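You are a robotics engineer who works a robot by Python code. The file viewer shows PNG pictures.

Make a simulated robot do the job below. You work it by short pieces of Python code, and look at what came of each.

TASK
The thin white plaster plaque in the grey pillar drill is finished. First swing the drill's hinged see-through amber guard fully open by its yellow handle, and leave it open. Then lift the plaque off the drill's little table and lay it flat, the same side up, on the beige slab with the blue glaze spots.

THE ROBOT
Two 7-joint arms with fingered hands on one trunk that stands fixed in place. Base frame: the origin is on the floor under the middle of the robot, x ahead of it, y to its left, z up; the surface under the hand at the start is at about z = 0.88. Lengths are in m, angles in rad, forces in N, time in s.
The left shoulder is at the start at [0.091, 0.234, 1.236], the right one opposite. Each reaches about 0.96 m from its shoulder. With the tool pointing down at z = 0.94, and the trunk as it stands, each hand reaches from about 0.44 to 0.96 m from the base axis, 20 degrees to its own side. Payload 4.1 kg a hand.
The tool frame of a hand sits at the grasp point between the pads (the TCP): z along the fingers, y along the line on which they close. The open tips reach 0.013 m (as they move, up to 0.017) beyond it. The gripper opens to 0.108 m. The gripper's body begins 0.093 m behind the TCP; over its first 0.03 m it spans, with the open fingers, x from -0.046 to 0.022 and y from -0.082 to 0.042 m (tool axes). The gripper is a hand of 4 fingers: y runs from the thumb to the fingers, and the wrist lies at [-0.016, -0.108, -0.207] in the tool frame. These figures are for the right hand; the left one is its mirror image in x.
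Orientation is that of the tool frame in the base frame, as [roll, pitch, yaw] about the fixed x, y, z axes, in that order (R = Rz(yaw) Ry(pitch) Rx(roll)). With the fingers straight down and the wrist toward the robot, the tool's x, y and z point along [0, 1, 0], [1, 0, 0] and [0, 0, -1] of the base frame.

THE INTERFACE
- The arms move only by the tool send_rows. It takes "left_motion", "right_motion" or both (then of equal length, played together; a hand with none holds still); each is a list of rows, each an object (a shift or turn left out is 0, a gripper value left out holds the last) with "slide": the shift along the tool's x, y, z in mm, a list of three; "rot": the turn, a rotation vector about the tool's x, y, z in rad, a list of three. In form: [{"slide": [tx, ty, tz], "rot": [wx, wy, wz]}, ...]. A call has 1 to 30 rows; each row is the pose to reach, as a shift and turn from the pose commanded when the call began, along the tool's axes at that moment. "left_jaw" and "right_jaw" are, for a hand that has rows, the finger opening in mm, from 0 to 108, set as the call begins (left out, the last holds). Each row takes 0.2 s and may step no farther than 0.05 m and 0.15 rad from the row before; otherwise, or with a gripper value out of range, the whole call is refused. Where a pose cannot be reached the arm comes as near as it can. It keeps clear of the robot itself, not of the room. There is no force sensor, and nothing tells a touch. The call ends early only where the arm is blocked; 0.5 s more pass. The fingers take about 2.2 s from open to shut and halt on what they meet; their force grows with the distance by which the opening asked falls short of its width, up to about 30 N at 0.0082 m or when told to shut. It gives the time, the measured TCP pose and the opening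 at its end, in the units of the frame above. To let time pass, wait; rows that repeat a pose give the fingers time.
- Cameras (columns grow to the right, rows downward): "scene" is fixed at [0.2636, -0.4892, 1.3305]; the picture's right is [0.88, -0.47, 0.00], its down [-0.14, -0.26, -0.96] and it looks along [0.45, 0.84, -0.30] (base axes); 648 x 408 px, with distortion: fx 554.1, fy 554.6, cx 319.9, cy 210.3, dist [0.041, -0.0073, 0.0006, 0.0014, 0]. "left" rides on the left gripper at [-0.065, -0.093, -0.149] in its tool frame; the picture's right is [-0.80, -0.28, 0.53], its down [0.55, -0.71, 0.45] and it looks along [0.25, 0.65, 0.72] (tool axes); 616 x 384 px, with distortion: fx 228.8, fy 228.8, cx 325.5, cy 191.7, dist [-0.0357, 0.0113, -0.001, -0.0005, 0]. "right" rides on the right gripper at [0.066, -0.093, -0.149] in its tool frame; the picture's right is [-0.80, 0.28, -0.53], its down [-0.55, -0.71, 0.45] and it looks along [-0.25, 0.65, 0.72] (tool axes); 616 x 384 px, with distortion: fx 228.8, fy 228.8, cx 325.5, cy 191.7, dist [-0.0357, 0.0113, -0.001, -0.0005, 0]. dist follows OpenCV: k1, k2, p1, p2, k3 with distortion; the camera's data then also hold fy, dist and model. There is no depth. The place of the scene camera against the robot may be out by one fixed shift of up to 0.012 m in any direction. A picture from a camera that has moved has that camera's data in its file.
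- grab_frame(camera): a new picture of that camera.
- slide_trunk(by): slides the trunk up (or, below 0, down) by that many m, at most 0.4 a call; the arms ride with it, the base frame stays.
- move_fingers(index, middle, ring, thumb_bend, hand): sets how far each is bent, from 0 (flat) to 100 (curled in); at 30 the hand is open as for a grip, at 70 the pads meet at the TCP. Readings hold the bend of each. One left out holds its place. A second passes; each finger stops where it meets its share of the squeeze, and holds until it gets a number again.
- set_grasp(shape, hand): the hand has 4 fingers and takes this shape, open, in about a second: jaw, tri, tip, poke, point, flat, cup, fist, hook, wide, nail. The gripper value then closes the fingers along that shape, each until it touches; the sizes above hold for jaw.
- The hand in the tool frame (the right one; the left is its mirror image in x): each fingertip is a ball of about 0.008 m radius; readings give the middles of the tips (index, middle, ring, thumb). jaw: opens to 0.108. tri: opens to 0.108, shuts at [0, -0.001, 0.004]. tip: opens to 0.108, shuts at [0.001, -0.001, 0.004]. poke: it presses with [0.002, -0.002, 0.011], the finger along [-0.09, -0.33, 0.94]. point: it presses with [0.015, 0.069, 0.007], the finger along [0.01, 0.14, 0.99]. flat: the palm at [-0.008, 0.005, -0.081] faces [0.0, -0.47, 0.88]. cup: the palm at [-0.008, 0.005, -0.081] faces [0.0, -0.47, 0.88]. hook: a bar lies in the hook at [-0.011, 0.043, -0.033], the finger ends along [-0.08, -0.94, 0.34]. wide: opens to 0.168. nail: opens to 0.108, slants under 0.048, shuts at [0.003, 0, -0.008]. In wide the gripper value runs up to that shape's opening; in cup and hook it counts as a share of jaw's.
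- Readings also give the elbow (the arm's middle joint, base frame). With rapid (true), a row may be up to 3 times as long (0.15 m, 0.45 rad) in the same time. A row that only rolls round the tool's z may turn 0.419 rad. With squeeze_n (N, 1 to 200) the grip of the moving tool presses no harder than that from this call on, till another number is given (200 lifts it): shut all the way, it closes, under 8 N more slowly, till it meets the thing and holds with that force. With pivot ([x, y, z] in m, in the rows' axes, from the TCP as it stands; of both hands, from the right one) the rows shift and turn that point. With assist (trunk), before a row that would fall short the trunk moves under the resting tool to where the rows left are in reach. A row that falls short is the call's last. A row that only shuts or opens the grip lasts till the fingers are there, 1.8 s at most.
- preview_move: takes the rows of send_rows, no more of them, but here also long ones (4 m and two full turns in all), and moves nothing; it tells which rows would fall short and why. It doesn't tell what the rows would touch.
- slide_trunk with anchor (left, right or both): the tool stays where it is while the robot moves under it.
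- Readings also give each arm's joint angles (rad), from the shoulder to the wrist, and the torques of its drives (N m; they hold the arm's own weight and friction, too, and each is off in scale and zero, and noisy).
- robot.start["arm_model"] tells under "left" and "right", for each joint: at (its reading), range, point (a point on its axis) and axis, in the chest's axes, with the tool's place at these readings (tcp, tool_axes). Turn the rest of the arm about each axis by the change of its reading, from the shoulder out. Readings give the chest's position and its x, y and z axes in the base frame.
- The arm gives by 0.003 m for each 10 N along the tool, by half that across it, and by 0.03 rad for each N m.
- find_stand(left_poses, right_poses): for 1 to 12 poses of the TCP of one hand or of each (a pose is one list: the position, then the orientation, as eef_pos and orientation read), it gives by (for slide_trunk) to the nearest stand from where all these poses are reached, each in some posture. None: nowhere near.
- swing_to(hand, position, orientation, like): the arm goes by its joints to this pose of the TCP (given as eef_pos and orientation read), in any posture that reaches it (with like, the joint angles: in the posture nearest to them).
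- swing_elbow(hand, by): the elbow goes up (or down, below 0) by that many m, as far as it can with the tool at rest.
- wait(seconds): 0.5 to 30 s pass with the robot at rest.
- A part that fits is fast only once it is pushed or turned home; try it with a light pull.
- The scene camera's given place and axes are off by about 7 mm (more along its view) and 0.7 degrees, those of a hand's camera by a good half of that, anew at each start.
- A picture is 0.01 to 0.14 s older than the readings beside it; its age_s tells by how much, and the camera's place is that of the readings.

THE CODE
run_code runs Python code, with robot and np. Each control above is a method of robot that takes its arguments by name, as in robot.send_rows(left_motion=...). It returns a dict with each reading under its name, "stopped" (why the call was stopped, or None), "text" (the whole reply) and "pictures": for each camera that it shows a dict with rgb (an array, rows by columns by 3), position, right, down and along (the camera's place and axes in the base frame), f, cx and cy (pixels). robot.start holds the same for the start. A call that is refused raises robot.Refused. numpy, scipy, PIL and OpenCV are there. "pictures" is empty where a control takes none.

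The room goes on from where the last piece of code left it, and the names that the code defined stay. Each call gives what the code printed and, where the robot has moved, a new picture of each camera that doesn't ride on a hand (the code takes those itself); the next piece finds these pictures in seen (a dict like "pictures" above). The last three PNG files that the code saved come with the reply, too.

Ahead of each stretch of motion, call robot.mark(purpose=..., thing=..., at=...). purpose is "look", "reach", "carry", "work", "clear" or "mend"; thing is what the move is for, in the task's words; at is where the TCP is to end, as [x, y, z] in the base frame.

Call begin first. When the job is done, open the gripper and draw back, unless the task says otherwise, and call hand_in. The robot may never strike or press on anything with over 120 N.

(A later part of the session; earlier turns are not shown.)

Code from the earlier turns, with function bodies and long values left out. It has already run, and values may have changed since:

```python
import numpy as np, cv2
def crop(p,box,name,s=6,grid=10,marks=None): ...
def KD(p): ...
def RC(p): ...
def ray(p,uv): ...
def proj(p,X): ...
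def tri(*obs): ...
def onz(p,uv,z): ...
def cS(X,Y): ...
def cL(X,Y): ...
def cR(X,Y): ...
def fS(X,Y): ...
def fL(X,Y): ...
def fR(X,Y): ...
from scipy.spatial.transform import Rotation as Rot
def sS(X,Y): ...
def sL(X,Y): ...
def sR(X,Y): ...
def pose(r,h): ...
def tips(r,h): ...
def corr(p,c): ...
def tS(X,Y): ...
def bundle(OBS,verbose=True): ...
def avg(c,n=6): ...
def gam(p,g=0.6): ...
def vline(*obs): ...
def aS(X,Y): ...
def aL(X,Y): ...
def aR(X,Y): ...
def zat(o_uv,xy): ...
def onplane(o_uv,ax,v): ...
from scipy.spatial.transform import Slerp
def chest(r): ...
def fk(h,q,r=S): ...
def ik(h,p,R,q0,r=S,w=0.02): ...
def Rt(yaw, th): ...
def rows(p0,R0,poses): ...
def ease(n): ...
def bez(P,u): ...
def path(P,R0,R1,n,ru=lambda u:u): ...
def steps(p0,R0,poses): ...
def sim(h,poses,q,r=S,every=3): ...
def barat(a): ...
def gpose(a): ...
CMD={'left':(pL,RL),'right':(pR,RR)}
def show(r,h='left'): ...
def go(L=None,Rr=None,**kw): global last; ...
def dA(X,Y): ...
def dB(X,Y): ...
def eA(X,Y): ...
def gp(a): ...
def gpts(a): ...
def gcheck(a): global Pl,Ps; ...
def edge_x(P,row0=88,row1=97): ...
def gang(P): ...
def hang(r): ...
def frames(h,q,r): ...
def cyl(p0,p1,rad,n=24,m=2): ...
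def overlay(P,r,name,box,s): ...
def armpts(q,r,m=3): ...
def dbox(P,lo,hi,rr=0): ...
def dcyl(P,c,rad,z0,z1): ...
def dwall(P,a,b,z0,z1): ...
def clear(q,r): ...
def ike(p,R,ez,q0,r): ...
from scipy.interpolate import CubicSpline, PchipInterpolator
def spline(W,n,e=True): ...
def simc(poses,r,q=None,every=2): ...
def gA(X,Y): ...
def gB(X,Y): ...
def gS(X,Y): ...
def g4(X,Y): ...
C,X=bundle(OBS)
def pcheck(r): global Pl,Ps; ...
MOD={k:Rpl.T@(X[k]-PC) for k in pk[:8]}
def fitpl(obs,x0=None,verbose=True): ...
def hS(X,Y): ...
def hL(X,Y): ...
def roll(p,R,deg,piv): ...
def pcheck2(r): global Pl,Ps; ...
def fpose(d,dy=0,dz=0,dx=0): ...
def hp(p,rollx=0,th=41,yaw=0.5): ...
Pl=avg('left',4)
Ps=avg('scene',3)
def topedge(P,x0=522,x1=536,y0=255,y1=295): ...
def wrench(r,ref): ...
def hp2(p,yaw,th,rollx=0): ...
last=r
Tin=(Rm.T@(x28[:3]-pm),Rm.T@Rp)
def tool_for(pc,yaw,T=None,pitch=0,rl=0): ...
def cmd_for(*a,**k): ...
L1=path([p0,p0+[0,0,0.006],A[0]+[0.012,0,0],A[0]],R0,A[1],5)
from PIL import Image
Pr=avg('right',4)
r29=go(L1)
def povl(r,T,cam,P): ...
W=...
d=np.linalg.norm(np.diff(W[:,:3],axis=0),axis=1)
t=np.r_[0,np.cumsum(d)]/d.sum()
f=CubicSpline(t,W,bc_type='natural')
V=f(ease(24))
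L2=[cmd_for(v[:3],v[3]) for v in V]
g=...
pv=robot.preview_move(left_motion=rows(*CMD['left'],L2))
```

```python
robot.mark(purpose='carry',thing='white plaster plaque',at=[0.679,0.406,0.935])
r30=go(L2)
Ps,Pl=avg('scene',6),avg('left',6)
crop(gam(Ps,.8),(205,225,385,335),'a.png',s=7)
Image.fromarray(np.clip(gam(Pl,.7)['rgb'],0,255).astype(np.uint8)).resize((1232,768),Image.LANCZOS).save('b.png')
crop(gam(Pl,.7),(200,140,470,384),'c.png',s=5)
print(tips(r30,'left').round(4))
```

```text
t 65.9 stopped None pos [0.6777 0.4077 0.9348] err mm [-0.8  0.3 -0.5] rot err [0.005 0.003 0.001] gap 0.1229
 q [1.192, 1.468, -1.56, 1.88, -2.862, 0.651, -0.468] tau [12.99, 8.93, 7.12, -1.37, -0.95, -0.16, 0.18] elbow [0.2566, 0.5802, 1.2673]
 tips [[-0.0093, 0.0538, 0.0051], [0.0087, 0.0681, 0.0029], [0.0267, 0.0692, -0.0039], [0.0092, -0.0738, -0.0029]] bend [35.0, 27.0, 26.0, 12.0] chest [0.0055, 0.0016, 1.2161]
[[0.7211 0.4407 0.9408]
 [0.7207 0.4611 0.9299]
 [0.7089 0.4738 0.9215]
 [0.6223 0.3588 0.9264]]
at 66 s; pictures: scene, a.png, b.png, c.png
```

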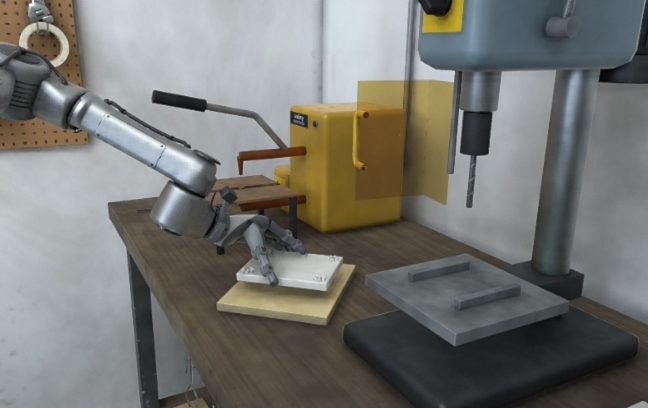

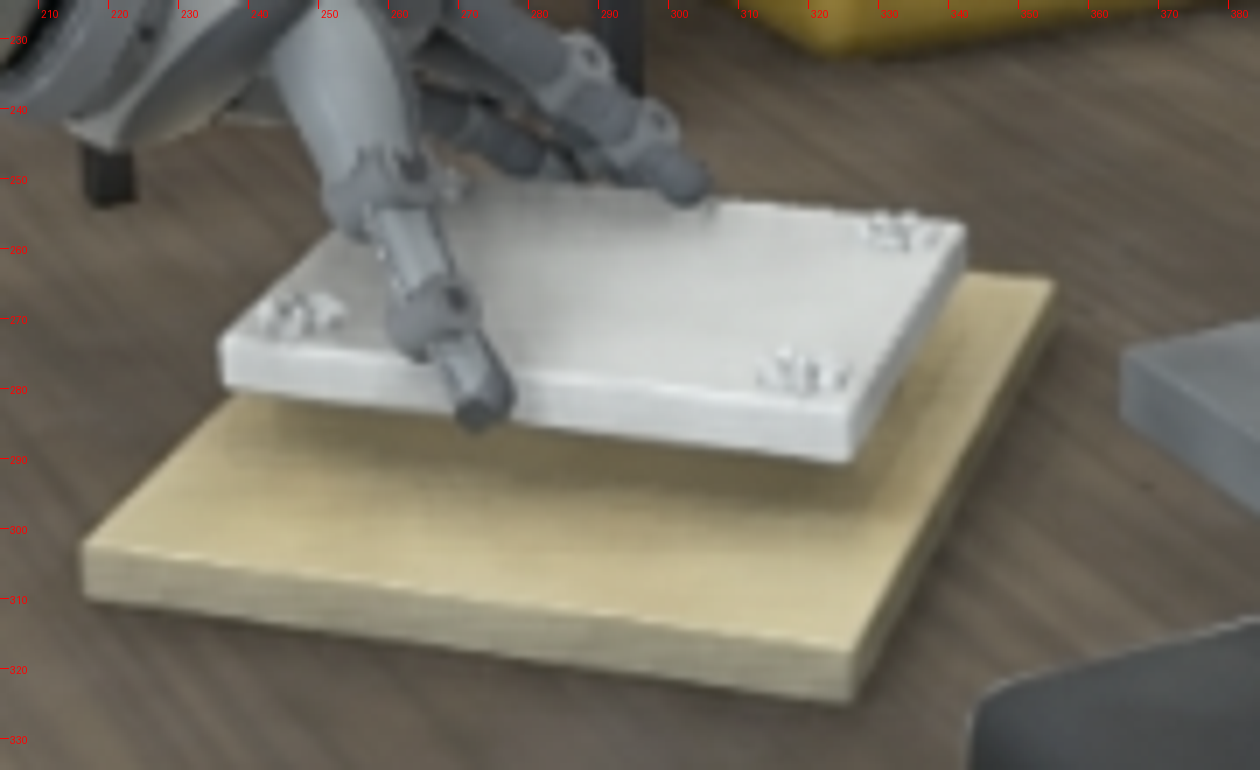

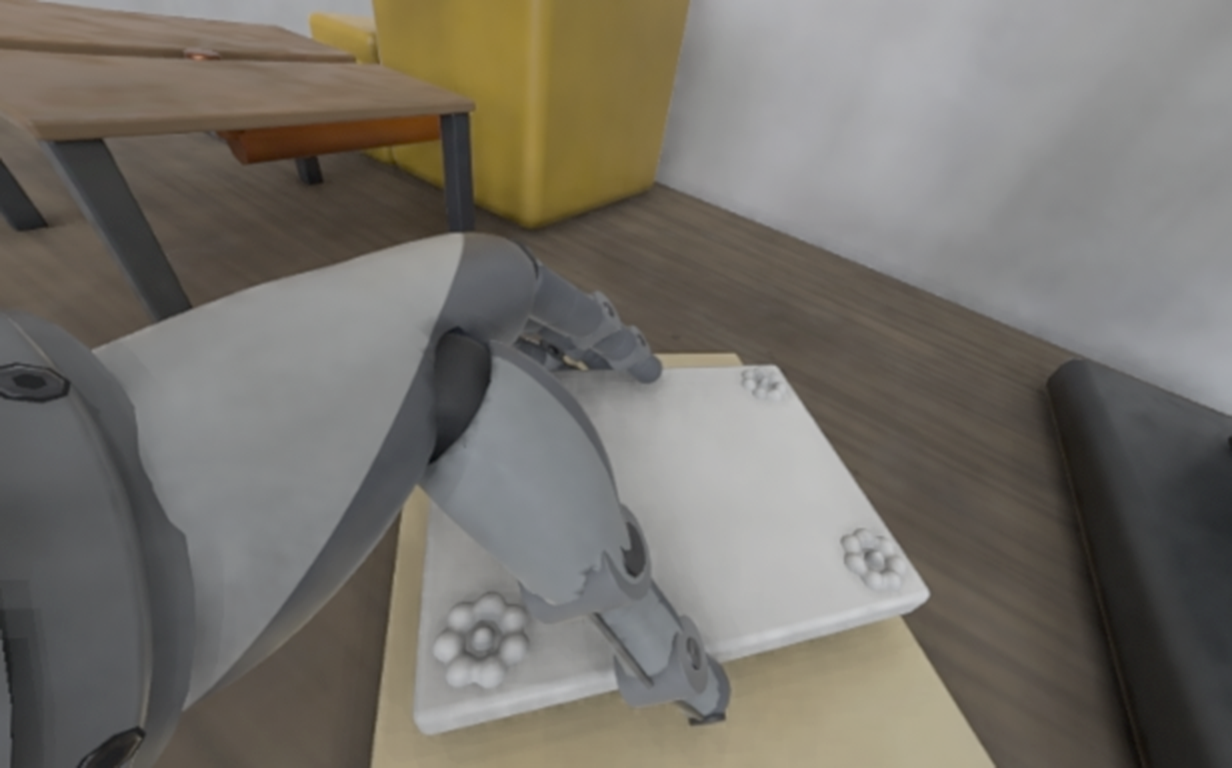

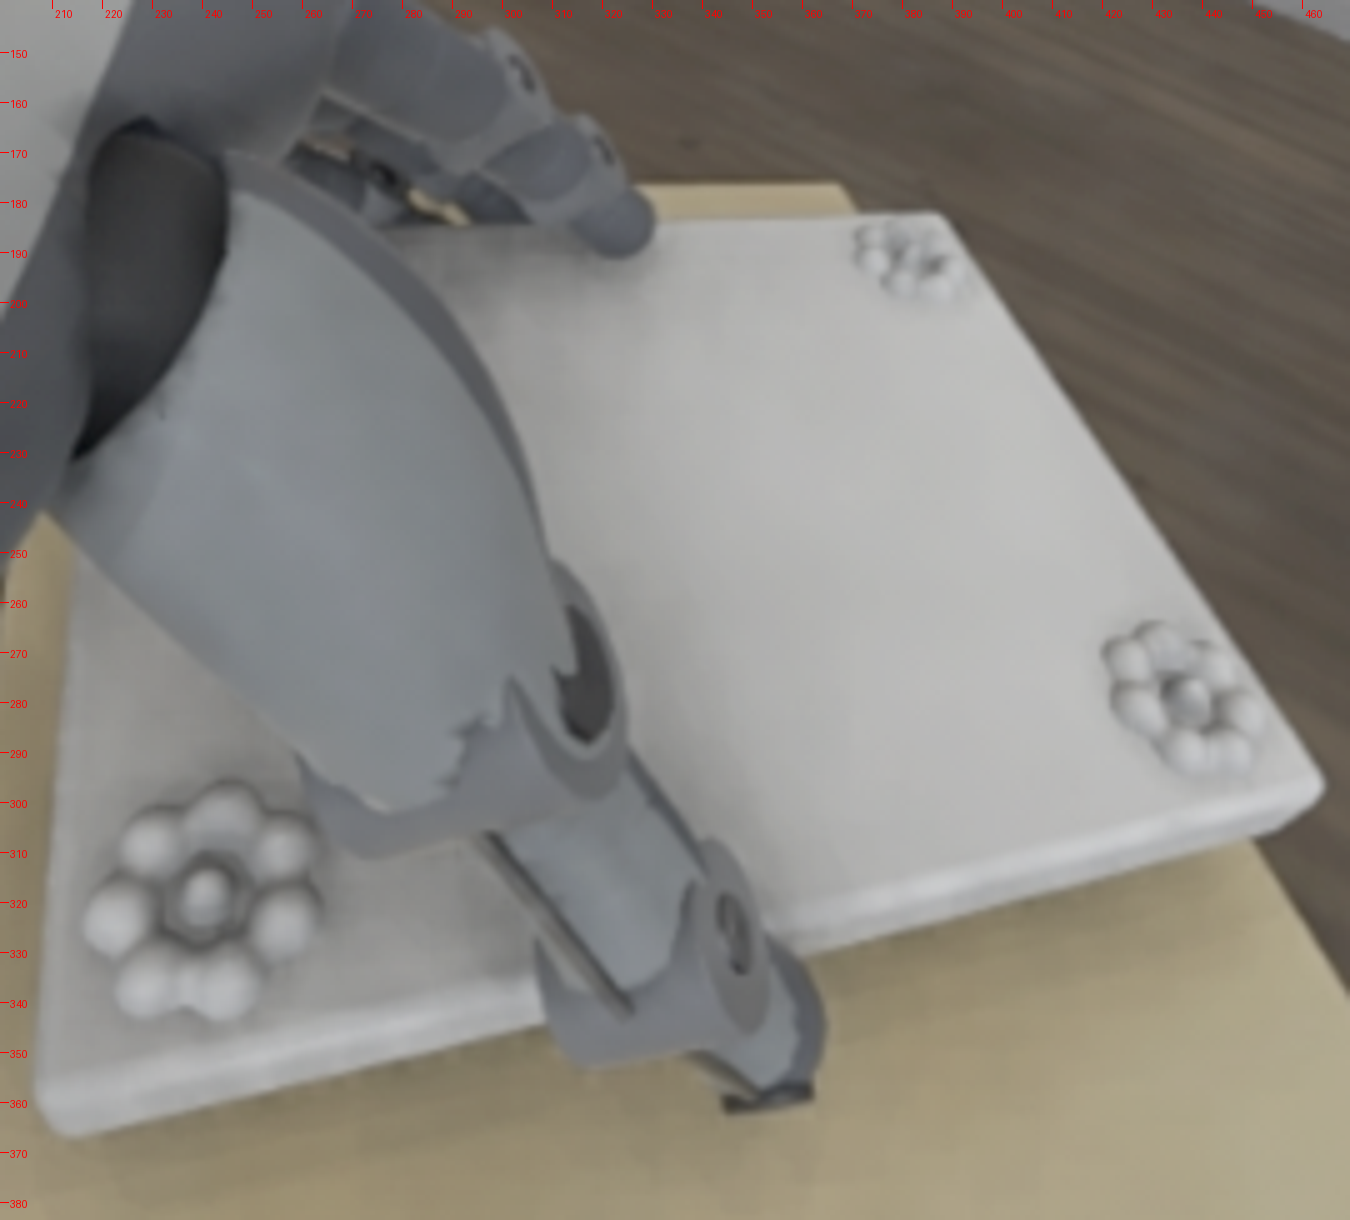

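```python
hS2=lambda u,v:np.array([204.5+u/7,224.5+v/7]);hF=lambda u,v:np.array([u/2-.5,v/2-.5])
cs=corr(Ps,C['scene']);cl=corr(Pl,C['left'])
obs=[(cs,'pl_NR',hS2(219,338)),(cs,'pl_FR',hS2(851,405)),(cs,'pl_FL',hS2(965,223)),(cs,'ros_NR',hS2(298,315)),(cs,'ros_FR',hS2(806,372)),(cs,'ros_FL',hS2(896,231)),
(cl,'ros_NR',hL(207,897)),(cl,'ros_FR',hL(1184,697)),(cl,'ros_FL',hL(910,261)),(cl,'pl_FL',hL(940,212)),(cl,'pl_FR',hL(1326,785)),(cl,'pl_NR',hL(35,1100))]
x0=np.r_[0.679,0.4045,0.934,0,0,np.radians(-43.4)]
x30=fitpl(obs,x0);fitpl(obs[:6],x0);x30h=fitpl(obs[6:],x0)
print('scene',{k:((proj(cs,X[k])[0]-[204.5,224.5])*7).round() for k in['slab_N','slab_R','slab_F','slab_L']})
print('F hand',((proj(cl,X['slab_F'])[0]-[199.5,139.5])*5).round())
for z in(0.893,0.896,0.899):
    Rp=Rot.from_euler('xyz',x30h[3:]).as_matrix()
    pts=[onz(cl,uv,z) for uv in [hL(840,184),hL(660,184),hL(1255,840),hF(992,765),hF(405,510),hF(372,765)]]
    print(z,[(Rp.T@(np.ravel(p)-x30h[:3])).round(4) for p in pts])
    Rp=Rot.from_euler('xyz',x30[3:]).as_matrix()
    print('  scene',[(Rp.T@(np.ravel(onz(cs,uv,z))-x30[:3])).round(4) for uv in [hS2(82,545),hS2(853,650),hS2(1055,282)]])
```

```text
pose [0.68   0.404  0.9315] [  0.8  -0.  -43.3] res [ 0.5  0.4  0.5  1.7  1.7  0.7  1.3  0.1  0.2  0.4  0.5  0.7 -0.2 -1.1
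 -0.4 -1.1 -0.1 -0.5  1.   0.   0.3 -0.2 -1.5  3.5]
pose [0.6785 0.4049 0.9324] [  0.3  -0.3 -42.4] res [-0.3  0.2  0.2  0.5  0.5  0.   0.4 -0.2 -0.2 -0.7 -0.6  0.1]
pose [0.6812 0.4045 0.9281] [  0.5  -2.2 -44.1] res [-0.1 -1.  -1.2 -0.8  0.3  0.2  1.9  0.4  0.  -0.   0.1  1.4]
scene {'slab_N': array([ 81., 545.]), 'slab_R': array([854., 649.]), 'slab_F': array([1059.,  279.]), 'slab_L': array([419., 209.])}
F hand [845. 183.]
0.893 [array([ 0.0968,  0.1236, -0.04  ]), array([ 0.0427,  0.1239, -0.0379]), array([ 0.0993, -0.06  , -0.0383]), array([ 0.0983, -0.1126, -0.0378]), array([-0.1015,  0.0209, -0.0316]), array([-0.1014, -0.0644, -0.0308])]
  scene [array([-0.1038, -0.1127, -0.0369]), array([ 0.096 , -0.1128, -0.0369]), array([ 0.0961,  0.1254, -0.0404])]
0.896 [array([ 0.0942,  0.1198, -0.0368]), array([ 0.041 ,  0.1201, -0.0348]), array([ 0.0966, -0.0607, -0.0352]), array([ 0.0957, -0.1124, -0.0347]), array([-0.1008,  0.0189, -0.0286]), array([-0.1006, -0.065 , -0.0278])]
  scene [array([-0.101 , -0.1182, -0.0338]), array([ 0.0974, -0.1183, -0.0338]), array([ 0.0975,  0.1183, -0.0373])]
0.899 [array([ 0.0917,  0.116 , -0.0337]), array([ 0.0393,  0.1164, -0.0317]), array([ 0.094 , -0.0614, -0.0321]), array([ 0.093 , -0.1122, -0.0316]), array([-0.1   ,  0.0168, -0.0256]), array([-0.0999, -0.0656, -0.0248])]
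  scene [array([-0.0982, -0.1237, -0.0307]), array([ 0.0988, -0.1238, -0.0307]), array([ 0.0989,  0.1111, -0.0342])]
at 66 s; pictures: none, as the robot has not moved
```

```python
p0,R0=CMD['left']
ex=np.array([np.cos(np.radians(-43.4)),np.sin(np.radians(-43.4)),0])
R1=Rot.from_rotvec(np.radians(0.9)*ex).as_matrix()@R0
p1=p0-0.0018*ex+[0,0,-0.0205]
sl=Slerp([0,1],Rot.from_matrix([R0,R1]))
us=[0.2,0.45,0.68,0.85,0.95,1.0]
L3=[(p0+u*(p1-p0),sl(u).as_matrix()) for u in us]
robot.mark(purpose='carry',thing='white plaster plaque',at=p1.round(3).tolist())
r31=go(L3)
print(wrench(r31,np.array(r30['left_joint torques'])))
Ps,Pl=avg('scene',6),avg('left',6)
crop(gam(Ps,.8),(205,225,385,335),'a.png',s=7)
crop(gam(Pl,.7),(200,140,470,384),'c.png',s=5)
print(tips(r31,'left').round(4))
```

```text
t 67.6 stopped None pos [0.6776 0.409  0.9163] err mm [0.4 0.3 1.5] rot err [ 0.     0.002 -0.001] gap 0.1132
 q [0.927, 1.438, -1.271, 1.845, -2.864, 0.653, -0.593] tau [11.19, 10.65, 6.18, 0.76, -0.15, -0.53, 0.0] elbow [0.243, 0.5895, 1.2269]
 tips [[-0.0086, 0.0529, 0.0057], [0.0087, 0.0681, 0.0029], [0.0259, 0.0704, -0.0038], [0.0092, -0.0738, -0.0029]] bend [35.0, 27.0, 26.0, 13.0] chest [0.0044, 0.0016, 1.2191]
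[ 1.084e+01 -9.000e-02 -4.650e+00  1.000e-02 -2.700e-01  1.400e-01]
[[0.7203 0.4413 0.922 ]
 [0.7207 0.4624 0.9122]
 [0.7102 0.4756 0.9044]
 [0.6222 0.3602 0.9069]]
at 68 s; pictures: scene, a.png, c.png
```

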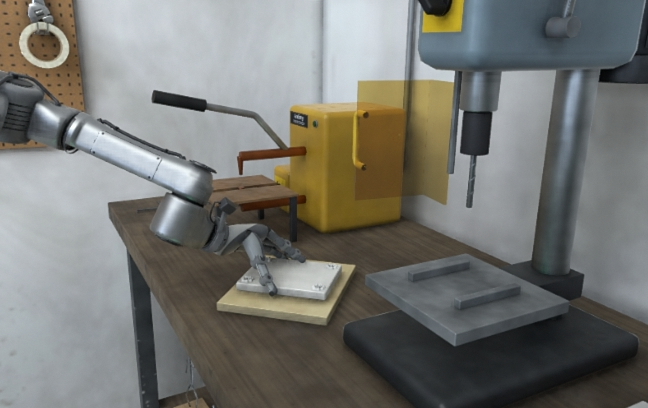

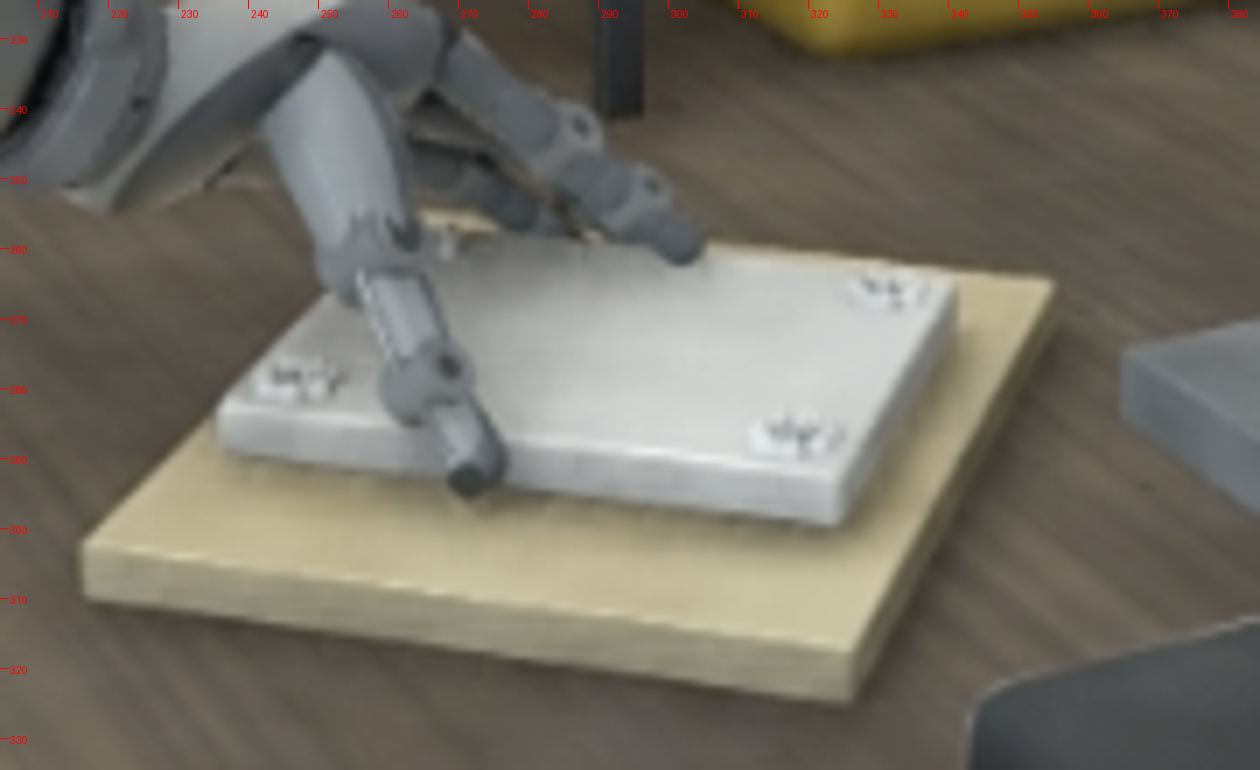

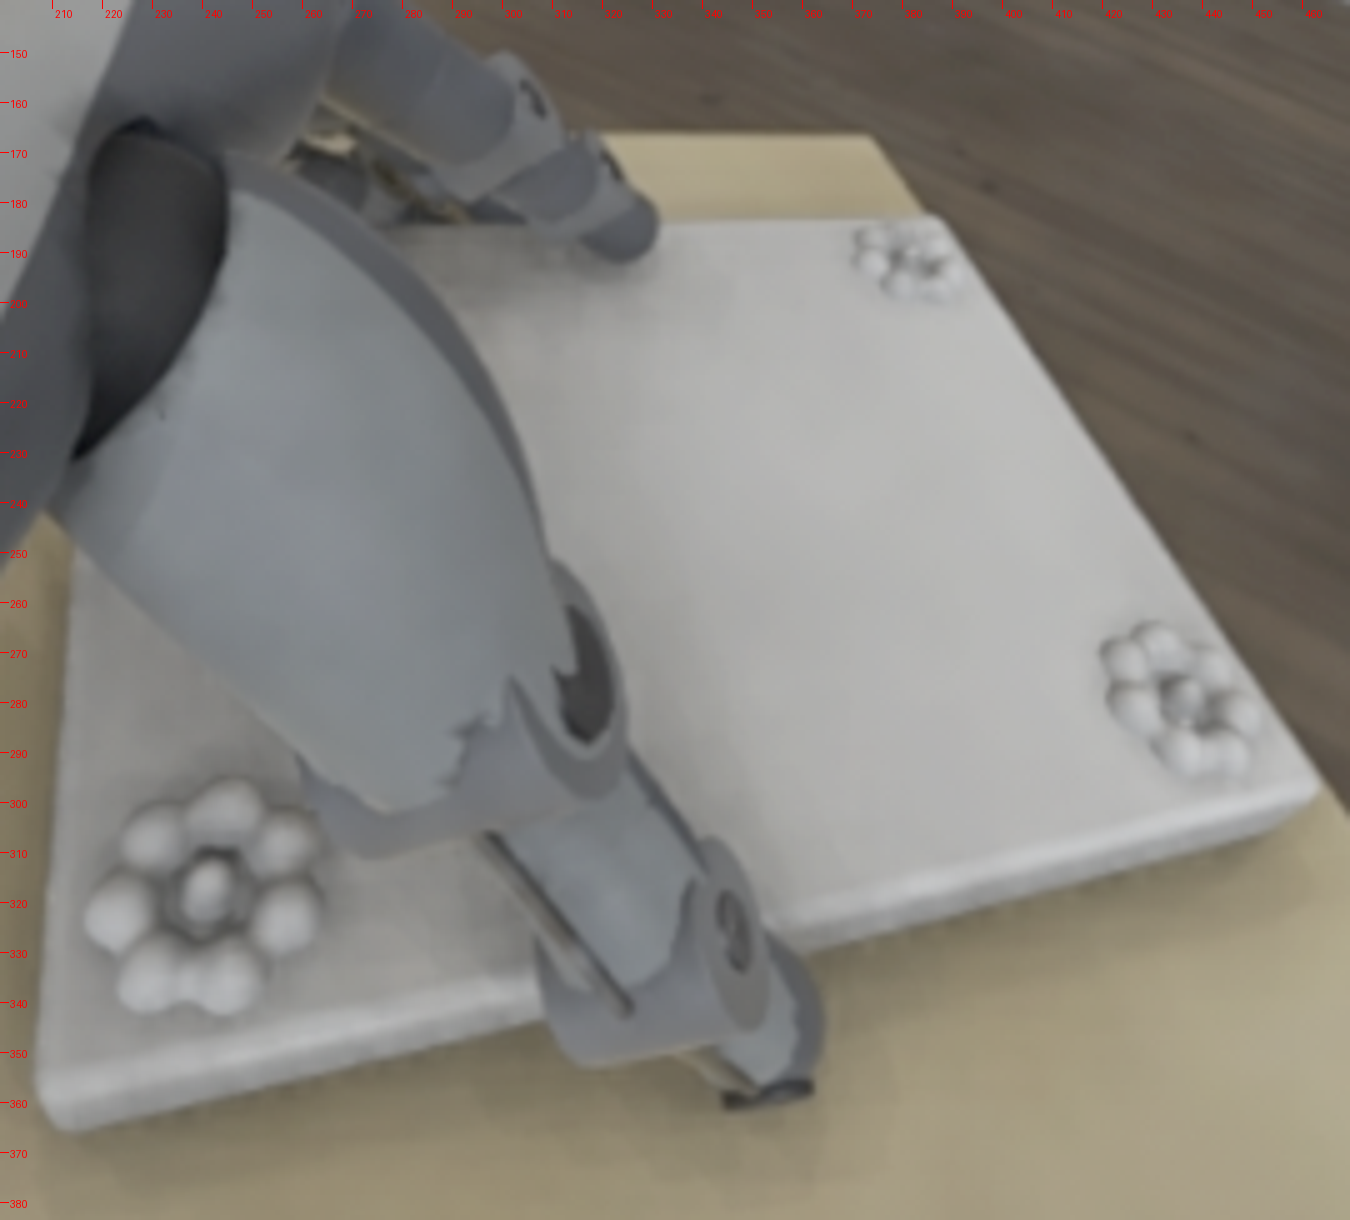

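```python
p0,R0=CMD['left']
L4=[(p0+[0,0,-0.002],R0),(p0+[0,0,-0.0035],R0)]
robot.mark(purpose='carry',thing='white plaster plaque',at=L4[-1][0].round(3).tolist())
r32=go(L4)
print(wrench(r32,np.array(r31['left_joint torques'])))
Ps,Pl=avg('scene',6),avg('left',6)
crop(gam(Ps,.8),(205,225,385,335),'a.png',s=7)
crop(gam(Pl,.7),(200,140,470,384),'c.png',s=5)
print(tips(r32,'left').round(4))
```

```text
t 68.5 stopped None pos [0.6753 0.4078 0.9161] err mm [-1.9 -0.9  4.8] rot err [-0.001  0.005 -0.   ] gap 0.113
 q [0.911, 1.44, -1.246, 1.841, -2.845, 0.651, -0.62] tau [9.97, 9.55, 4.89, 0.33, 0.57, -0.37, -0.02] elbow [0.2435, 0.5899, 1.2199]
 tips [[-0.0086, 0.0529, 0.0057], [0.0087, 0.0681, 0.0029], [0.0253, 0.0684, -0.0021], [0.0092, -0.0738, -0.0029]] bend [35.0, 27.0, 26.0, 13.0] chest [0.0035, 0.0021, 1.2175]
[-1.06  0.51  2.51  0.05 -0.59 -0.17]
[[0.718  0.4402 0.9217]
 [0.7184 0.4612 0.9118]
 [0.7078 0.4718 0.9032]
 [0.6199 0.359  0.9069]]
at 68 s; pictures: scene, a.png, c.png
```

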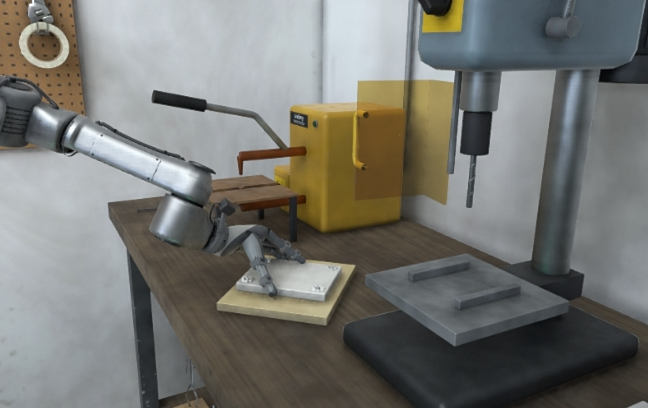

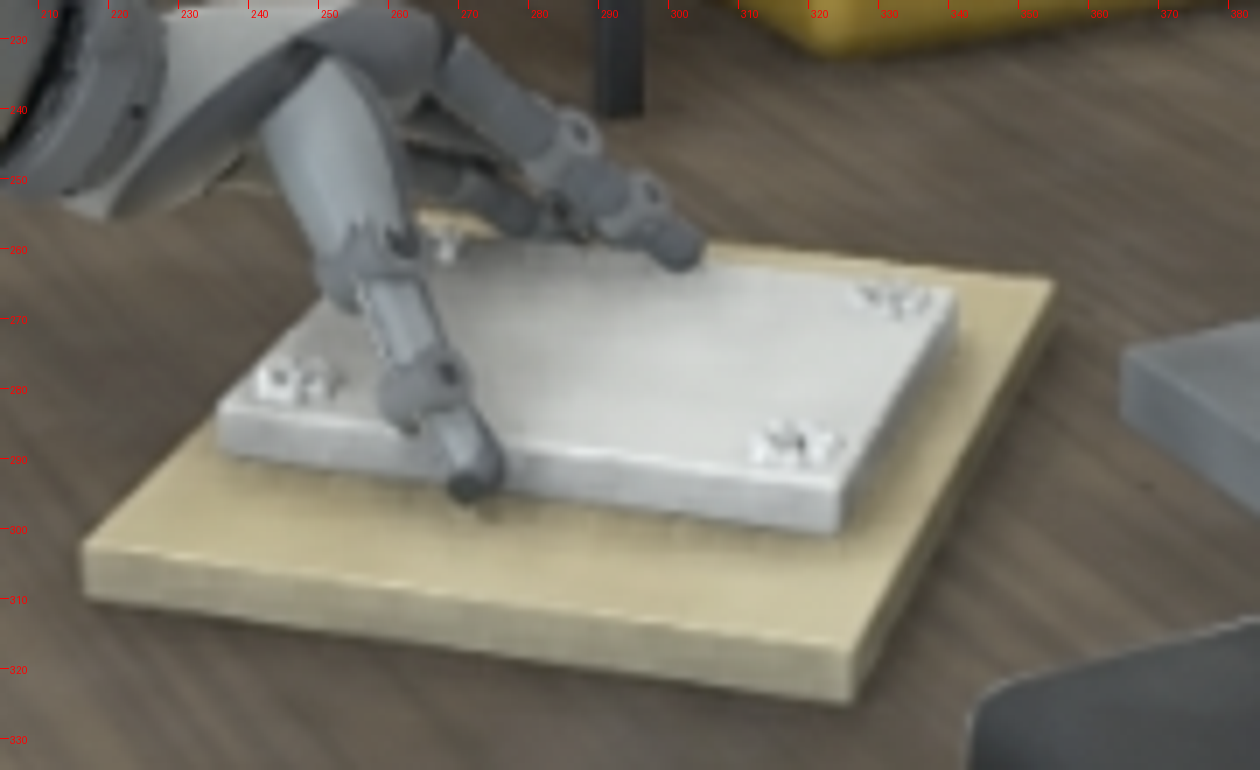

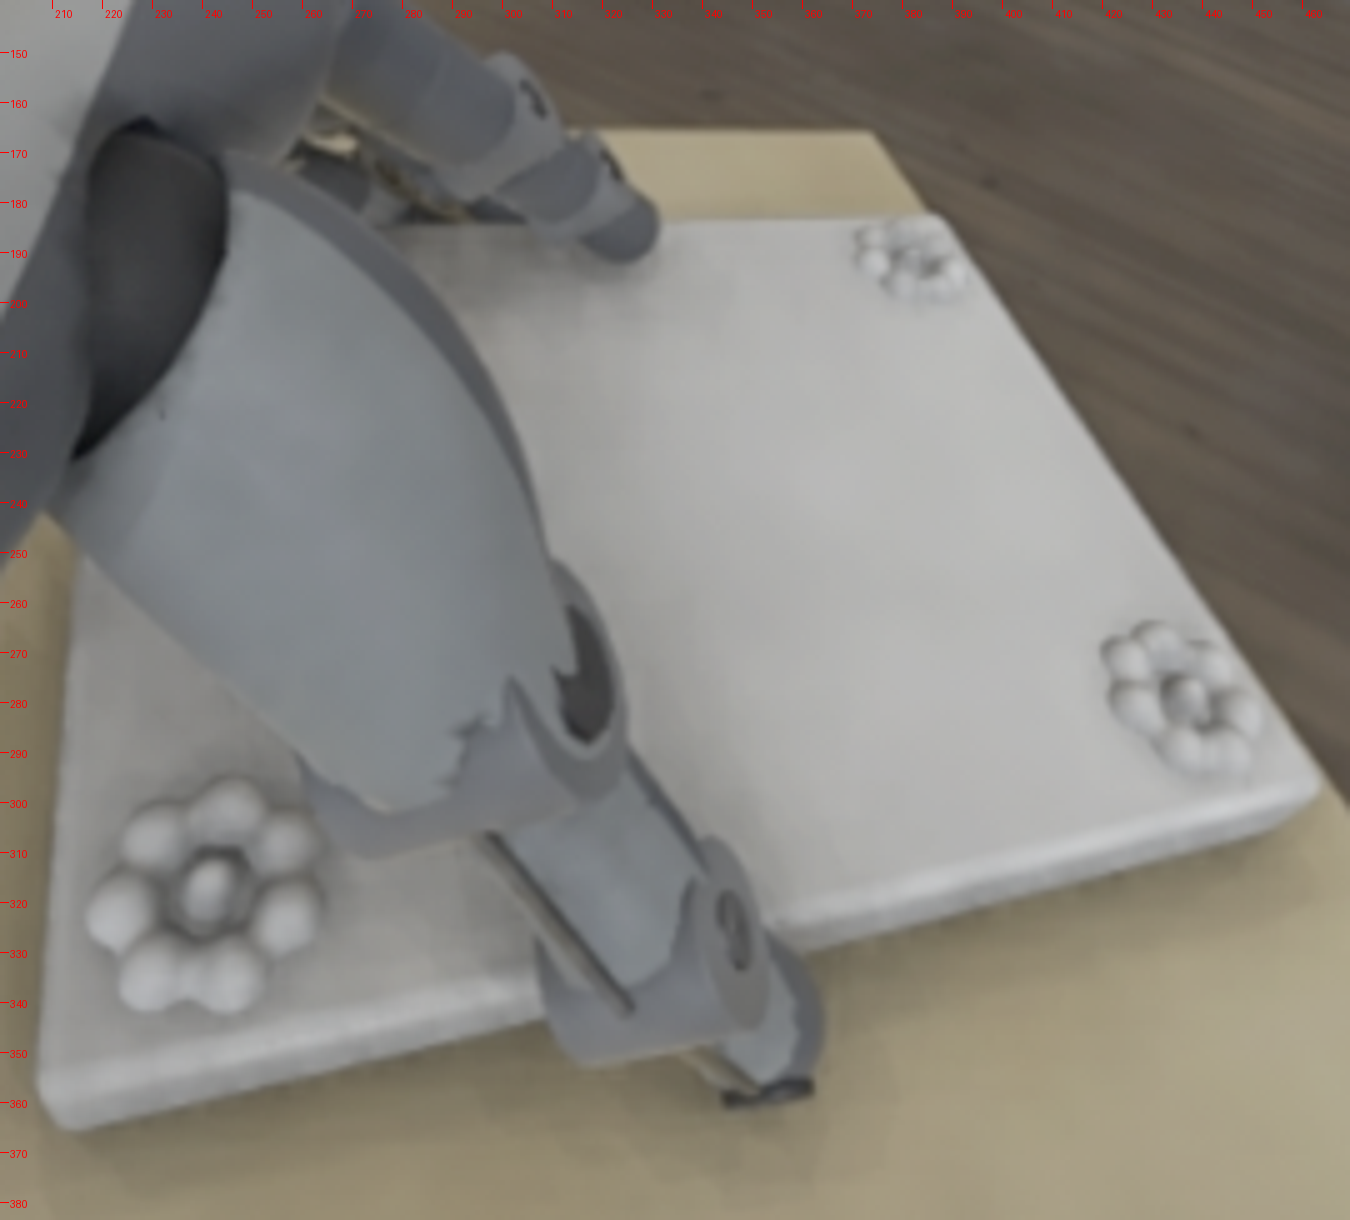

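```python
p0,R0=CMD['left']
pe=p0-0.10*ex+np.array([-0.03,-0.02,0.135])
Lr=path([p0+[0,0,0.002],p0+[0,0,0.06],p0-0.03*ex+[0,0,0.11],pe],R0,R0,9)
print(steps(p0,R0,Lr));simc(Lr,r32,every=2)
pv=robot.preview_move(left_motion=rows(*CMD['left'],Lr));print(pv['text'])
robot.mark(purpose='clear',thing='white plaster plaque',at=pe.round(3).tolist())
r33=go([(p0,R0),(p0,R0),(p0+[0,0,0.001],R0),(p0+[0,0,0.002],R0)],left_jaw=154)
T=np.array(r33['left_fingertips'])
if T[3,1]<-0.082 and min(T[1,1],T[2,1])>0.078 and 'every row' in pv['text']:
    r34=go(Lr)
Ps,Pl=avg('scene',6),avg('left',6)
crop(gam(Ps,.8),(205,225,385,335),'a.png',s=7)
Image.fromarray(np.clip(gam(Pl,.7)['rgb'],0,255).astype(np.uint8)).resize((1232,768),Image.LANCZOS).save('b.png')
```

```text
(np.float64(0.025623276528404643), 4.280692789222911e-17)
0 [0.677 0.409 0.926] [ 0.9   1.45 -1.21  1.85 -2.81  0.65 -0.65] 0.0 0.0 [0.24 0.59 1.22] [(0.181, 'cam', 'plate'), (0.184, 'cam', 'handle')]
2 [0.671 0.414 0.962] [ 0.9   1.52 -1.16  1.89 -2.7   0.65 -0.74] 0.0 0.0 [0.22 0.6  1.24] [(0.18, 'fing', 'plate'), (0.181, 'cam', 'handle')]
4 [0.649 0.426 1.001] [ 0.9   1.63 -1.11  1.95 -2.59  0.63 -0.81] 0.0 0.0 [0.19 0.6  1.27] [(0.176, 'fing', 'plate'), (0.193, 'fing', 'handle')]
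6 [0.612 0.443 1.031] [ 0.86  1.77 -1.07  2.03 -2.53  0.58 -0.82] 0.0 0.0 [0.15 0.61 1.31] [(0.201, 'fing', 'plate'), (0.208, 'fing', 'handle')]
8 [0.575 0.457 1.046] [ 0.82  1.89 -1.06  2.11 -2.53  0.52 -0.77] 0.0 0.0 [0.11 0.6  1.34] [(0.233, 'fing', 'plate'), (0.236, 'fing', 'handle')]
every row is in reach
left fingertips at the last pose, as now bent (base frame): [[0.616, 0.488, 1.053], [0.616, 0.51, 1.043], [0.605, 0.522, 1.035], [0.518, 0.408, 1.038]]
t 71.0 stopped None pos [0.6765 0.4085 0.9139] err mm [-0.7 -0.2  0.6] rot err [-0.002  0.001 -0.001] gap 0.1534
 q [0.899, 1.438, -1.239, 1.845, -2.862, 0.653, -0.606] tau [11.15, 10.6, 5.96, -0.25, -0.35, -0.35, 0.03] elbow [0.2363, 0.5881, 1.22]
 tips [[-0.0088, 0.085, -0.0124], [0.0106, 0.0847, -0.0116], [0.0277, 0.0848, -0.0163], [0.01, -0.0848, -0.0126]] bend [17.0, 18.0, 16.0, 0.0] chest [0.0042, 0.0014, 1.2183]
t 73.3 stopped None pos [0.5741 0.456  1.0476] err mm [-0.5 -1.4  1.3] rot err [-0.002  0.001 -0.001] gap 0.1546
 q [0.981, 1.894, -1.225, 2.119, -2.552, 0.525, -0.75] tau [7.18, 10.01, 5.31, -1.8, -0.02, -0.59, -0.03] elbow [0.1115, 0.6041, 1.3357]
 tips [[-0.0088, 0.085, -0.0124], [0.0106, 0.0847, -0.0116], [0.0277, 0.0848, -0.0163], [0.01, -0.0848, -0.0126]] bend [17.0, 18.0, 16.0, 0.0] chest [0.0028, 0.001, 1.2188]
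at 73 s; pictures: scene, a.png, b.png
```

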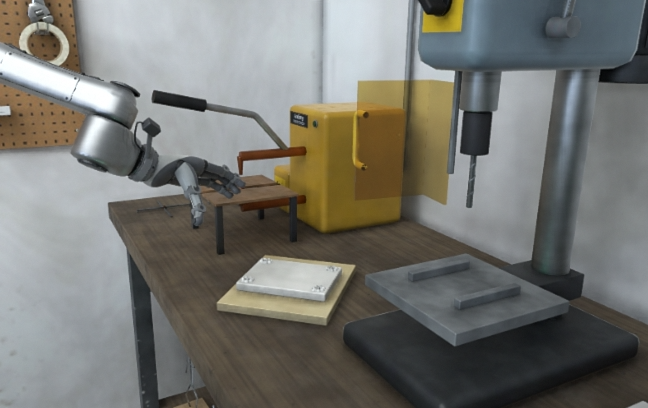

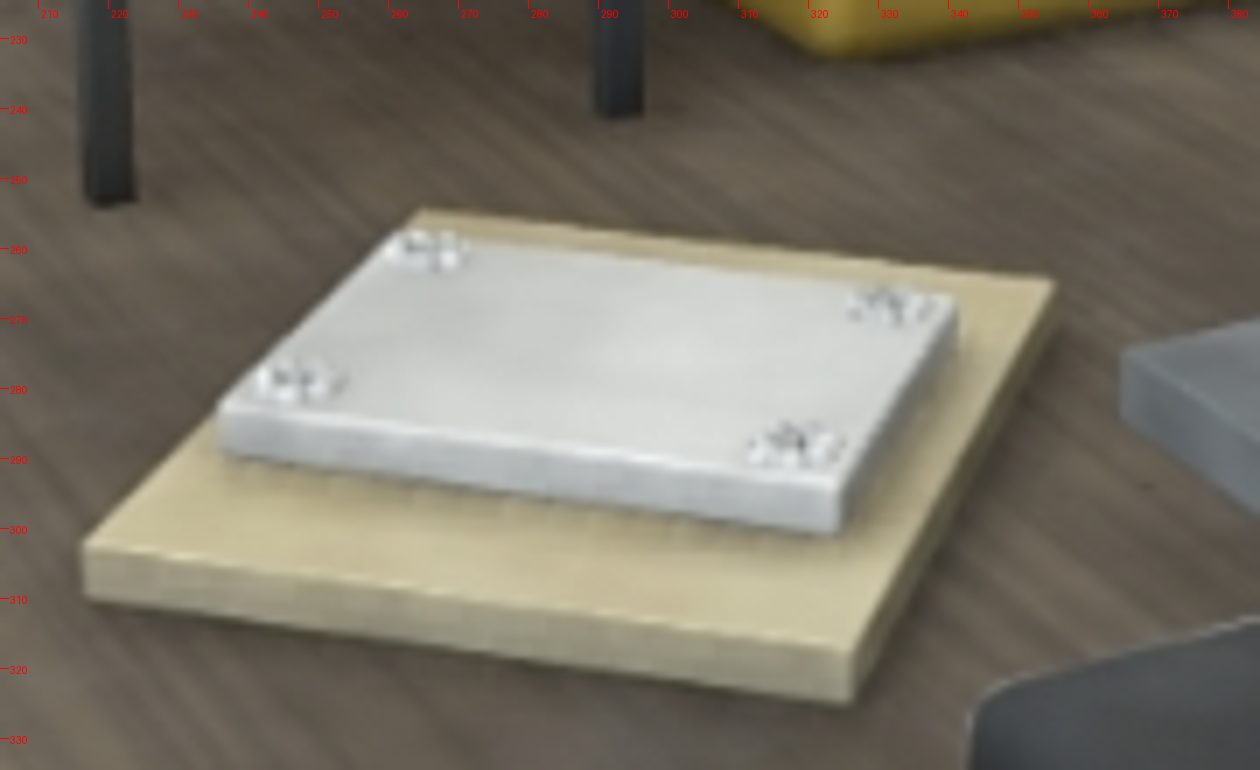

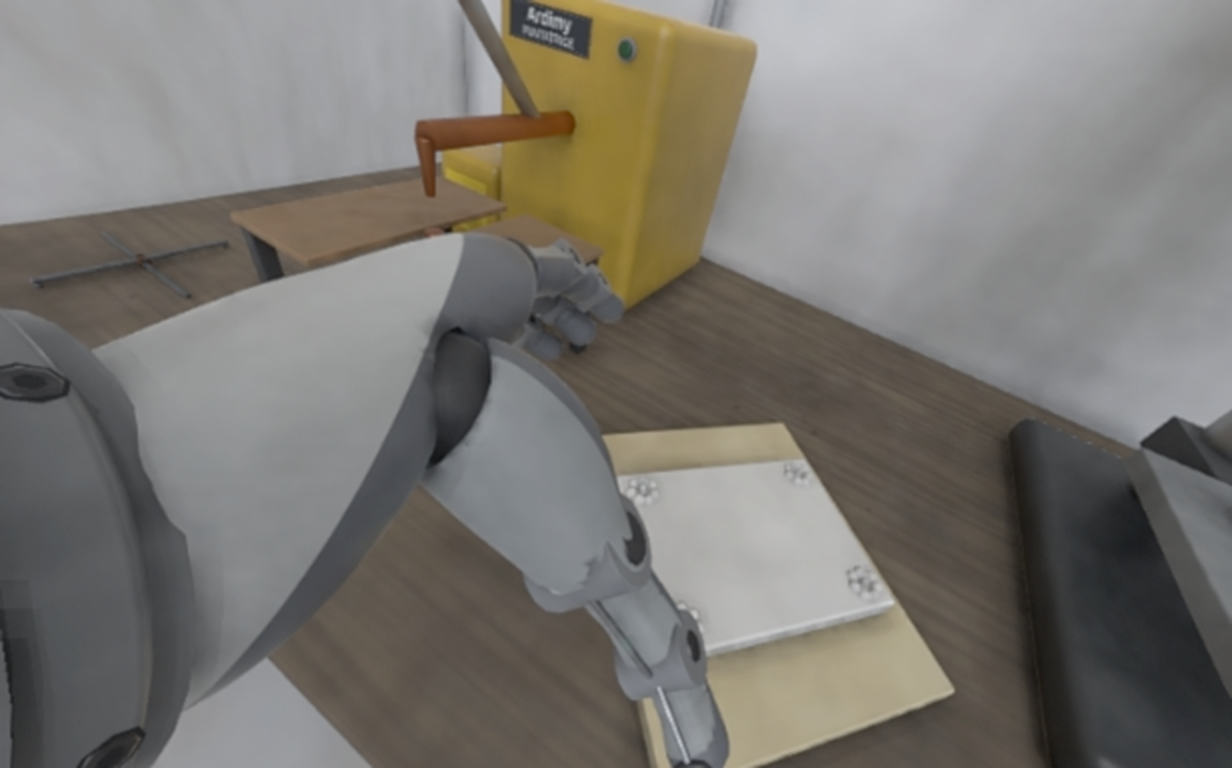

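```python
cs=corr(Ps,C['scene']);cl=corr(Pl,C['left'])
obs=[(cs,'pl_NR',hS2(217,405)),(cs,'pl_FR',hS2(839,478)),(cs,'pl_FL',hS2(957,296)),(cs,'ros_NR',hS2(297,380)),(cs,'ros_FR',hS2(795,443)),(cs,'ros_FL',hS2(887,304)),(cs,'ros_NL',hS2(427,250)),
(cl,'ros_FR',hF(863,580)),(cl,'ros_FL',hF(796,473)),(cl,'ros_NL',hF(640,490)),(cl,'pl_FR',hF(895,601)),(cl,'pl_FL',hF(809,460))]
xf=fitpl(obs,x0)
sc=np.mean([X[k] for k in['slab_N','slab_R','slab_F','slab_L']],0);print('offset from slab middle',(xf[:3]-sc).round(4))
a=np.array(robot.start['pictures']['scene']['rgb']).astype(np.uint8);b=np.clip(Ps['rgb'],0,255).astype(np.uint8)
Image.fromarray(np.vstack([a,b])).resize((972,1224),Image.LANCZOS).save('c.png')
gcheck(100)
```

```text
pose [0.6781 0.4077 0.9112] [ -0.8  -0.3 -43.3] res [-0.6 -0.   0.1  0.3  0.8  0.1 -0.   0.  -0.3 -0.6 -0.1  0.1  0.1  0.3
  0.2  0.6  0.2  0.   0.5 -0.1 -0.  -0.  -2.6 -1.2]
offset from slab middle [-0.0011  0.0031  0.0143]
at 73 s; pictures: c.png, a.png, b.png
```

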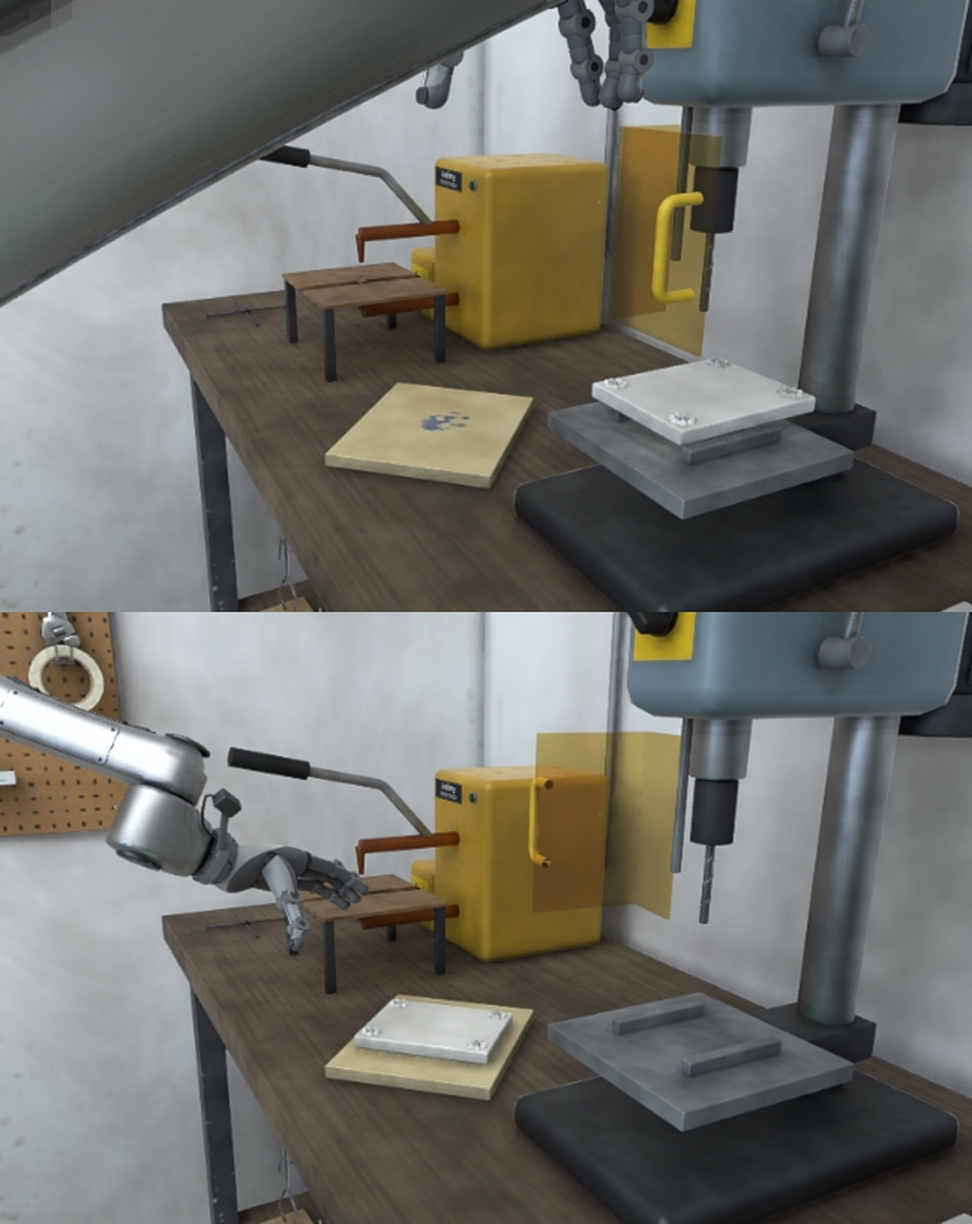

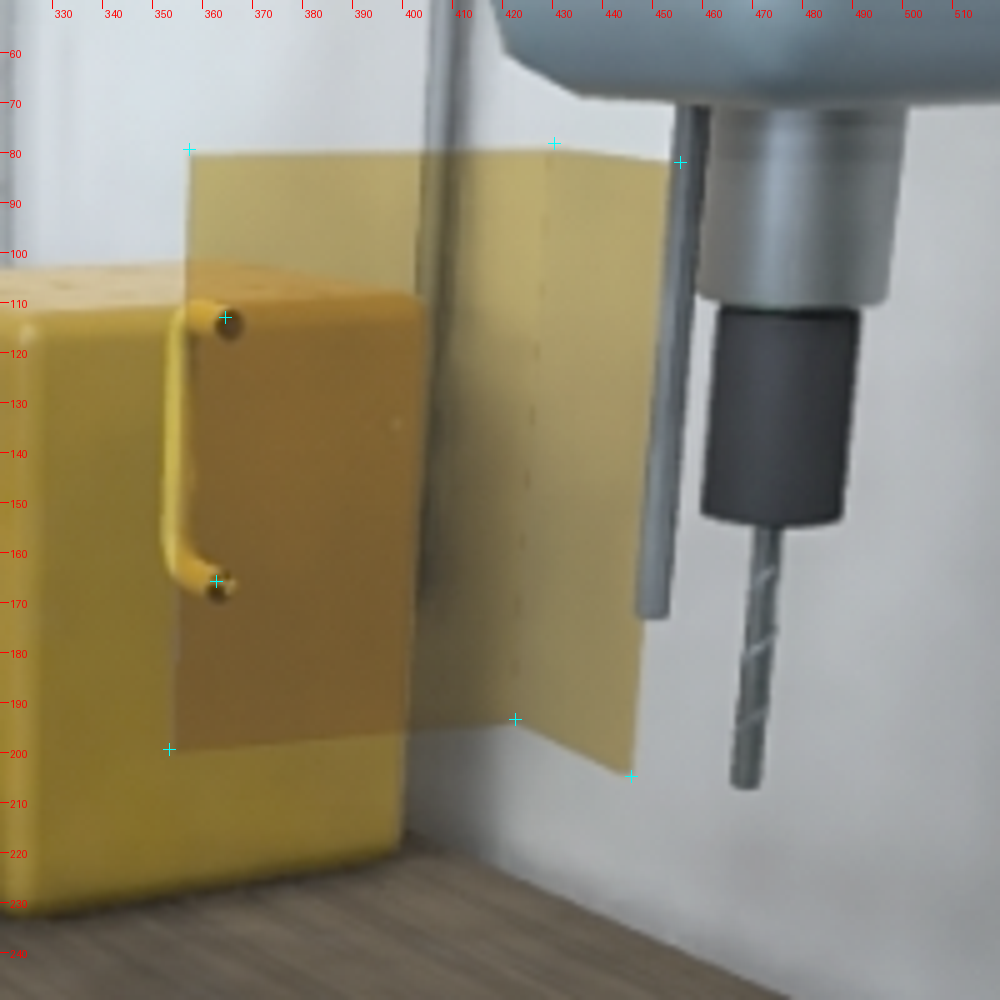

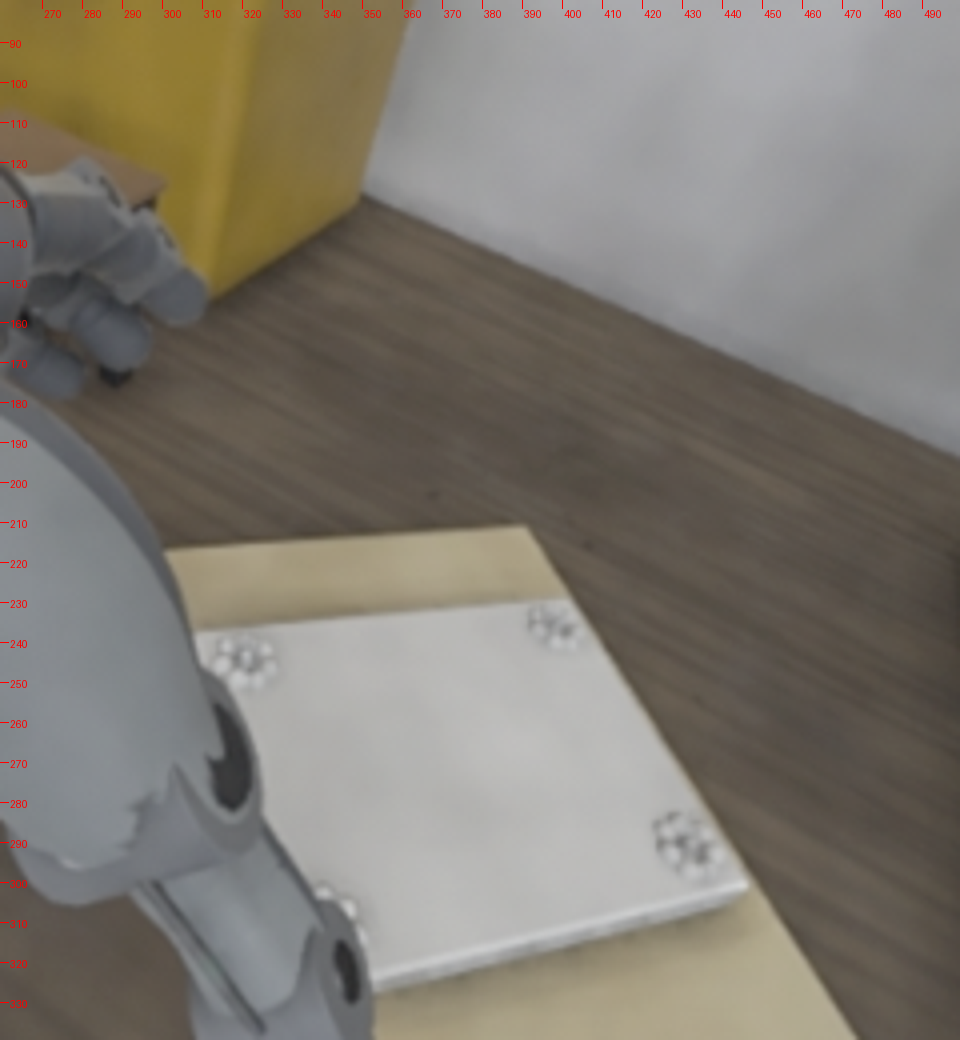

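Request:
hand_in()

```text
Handed in.
```

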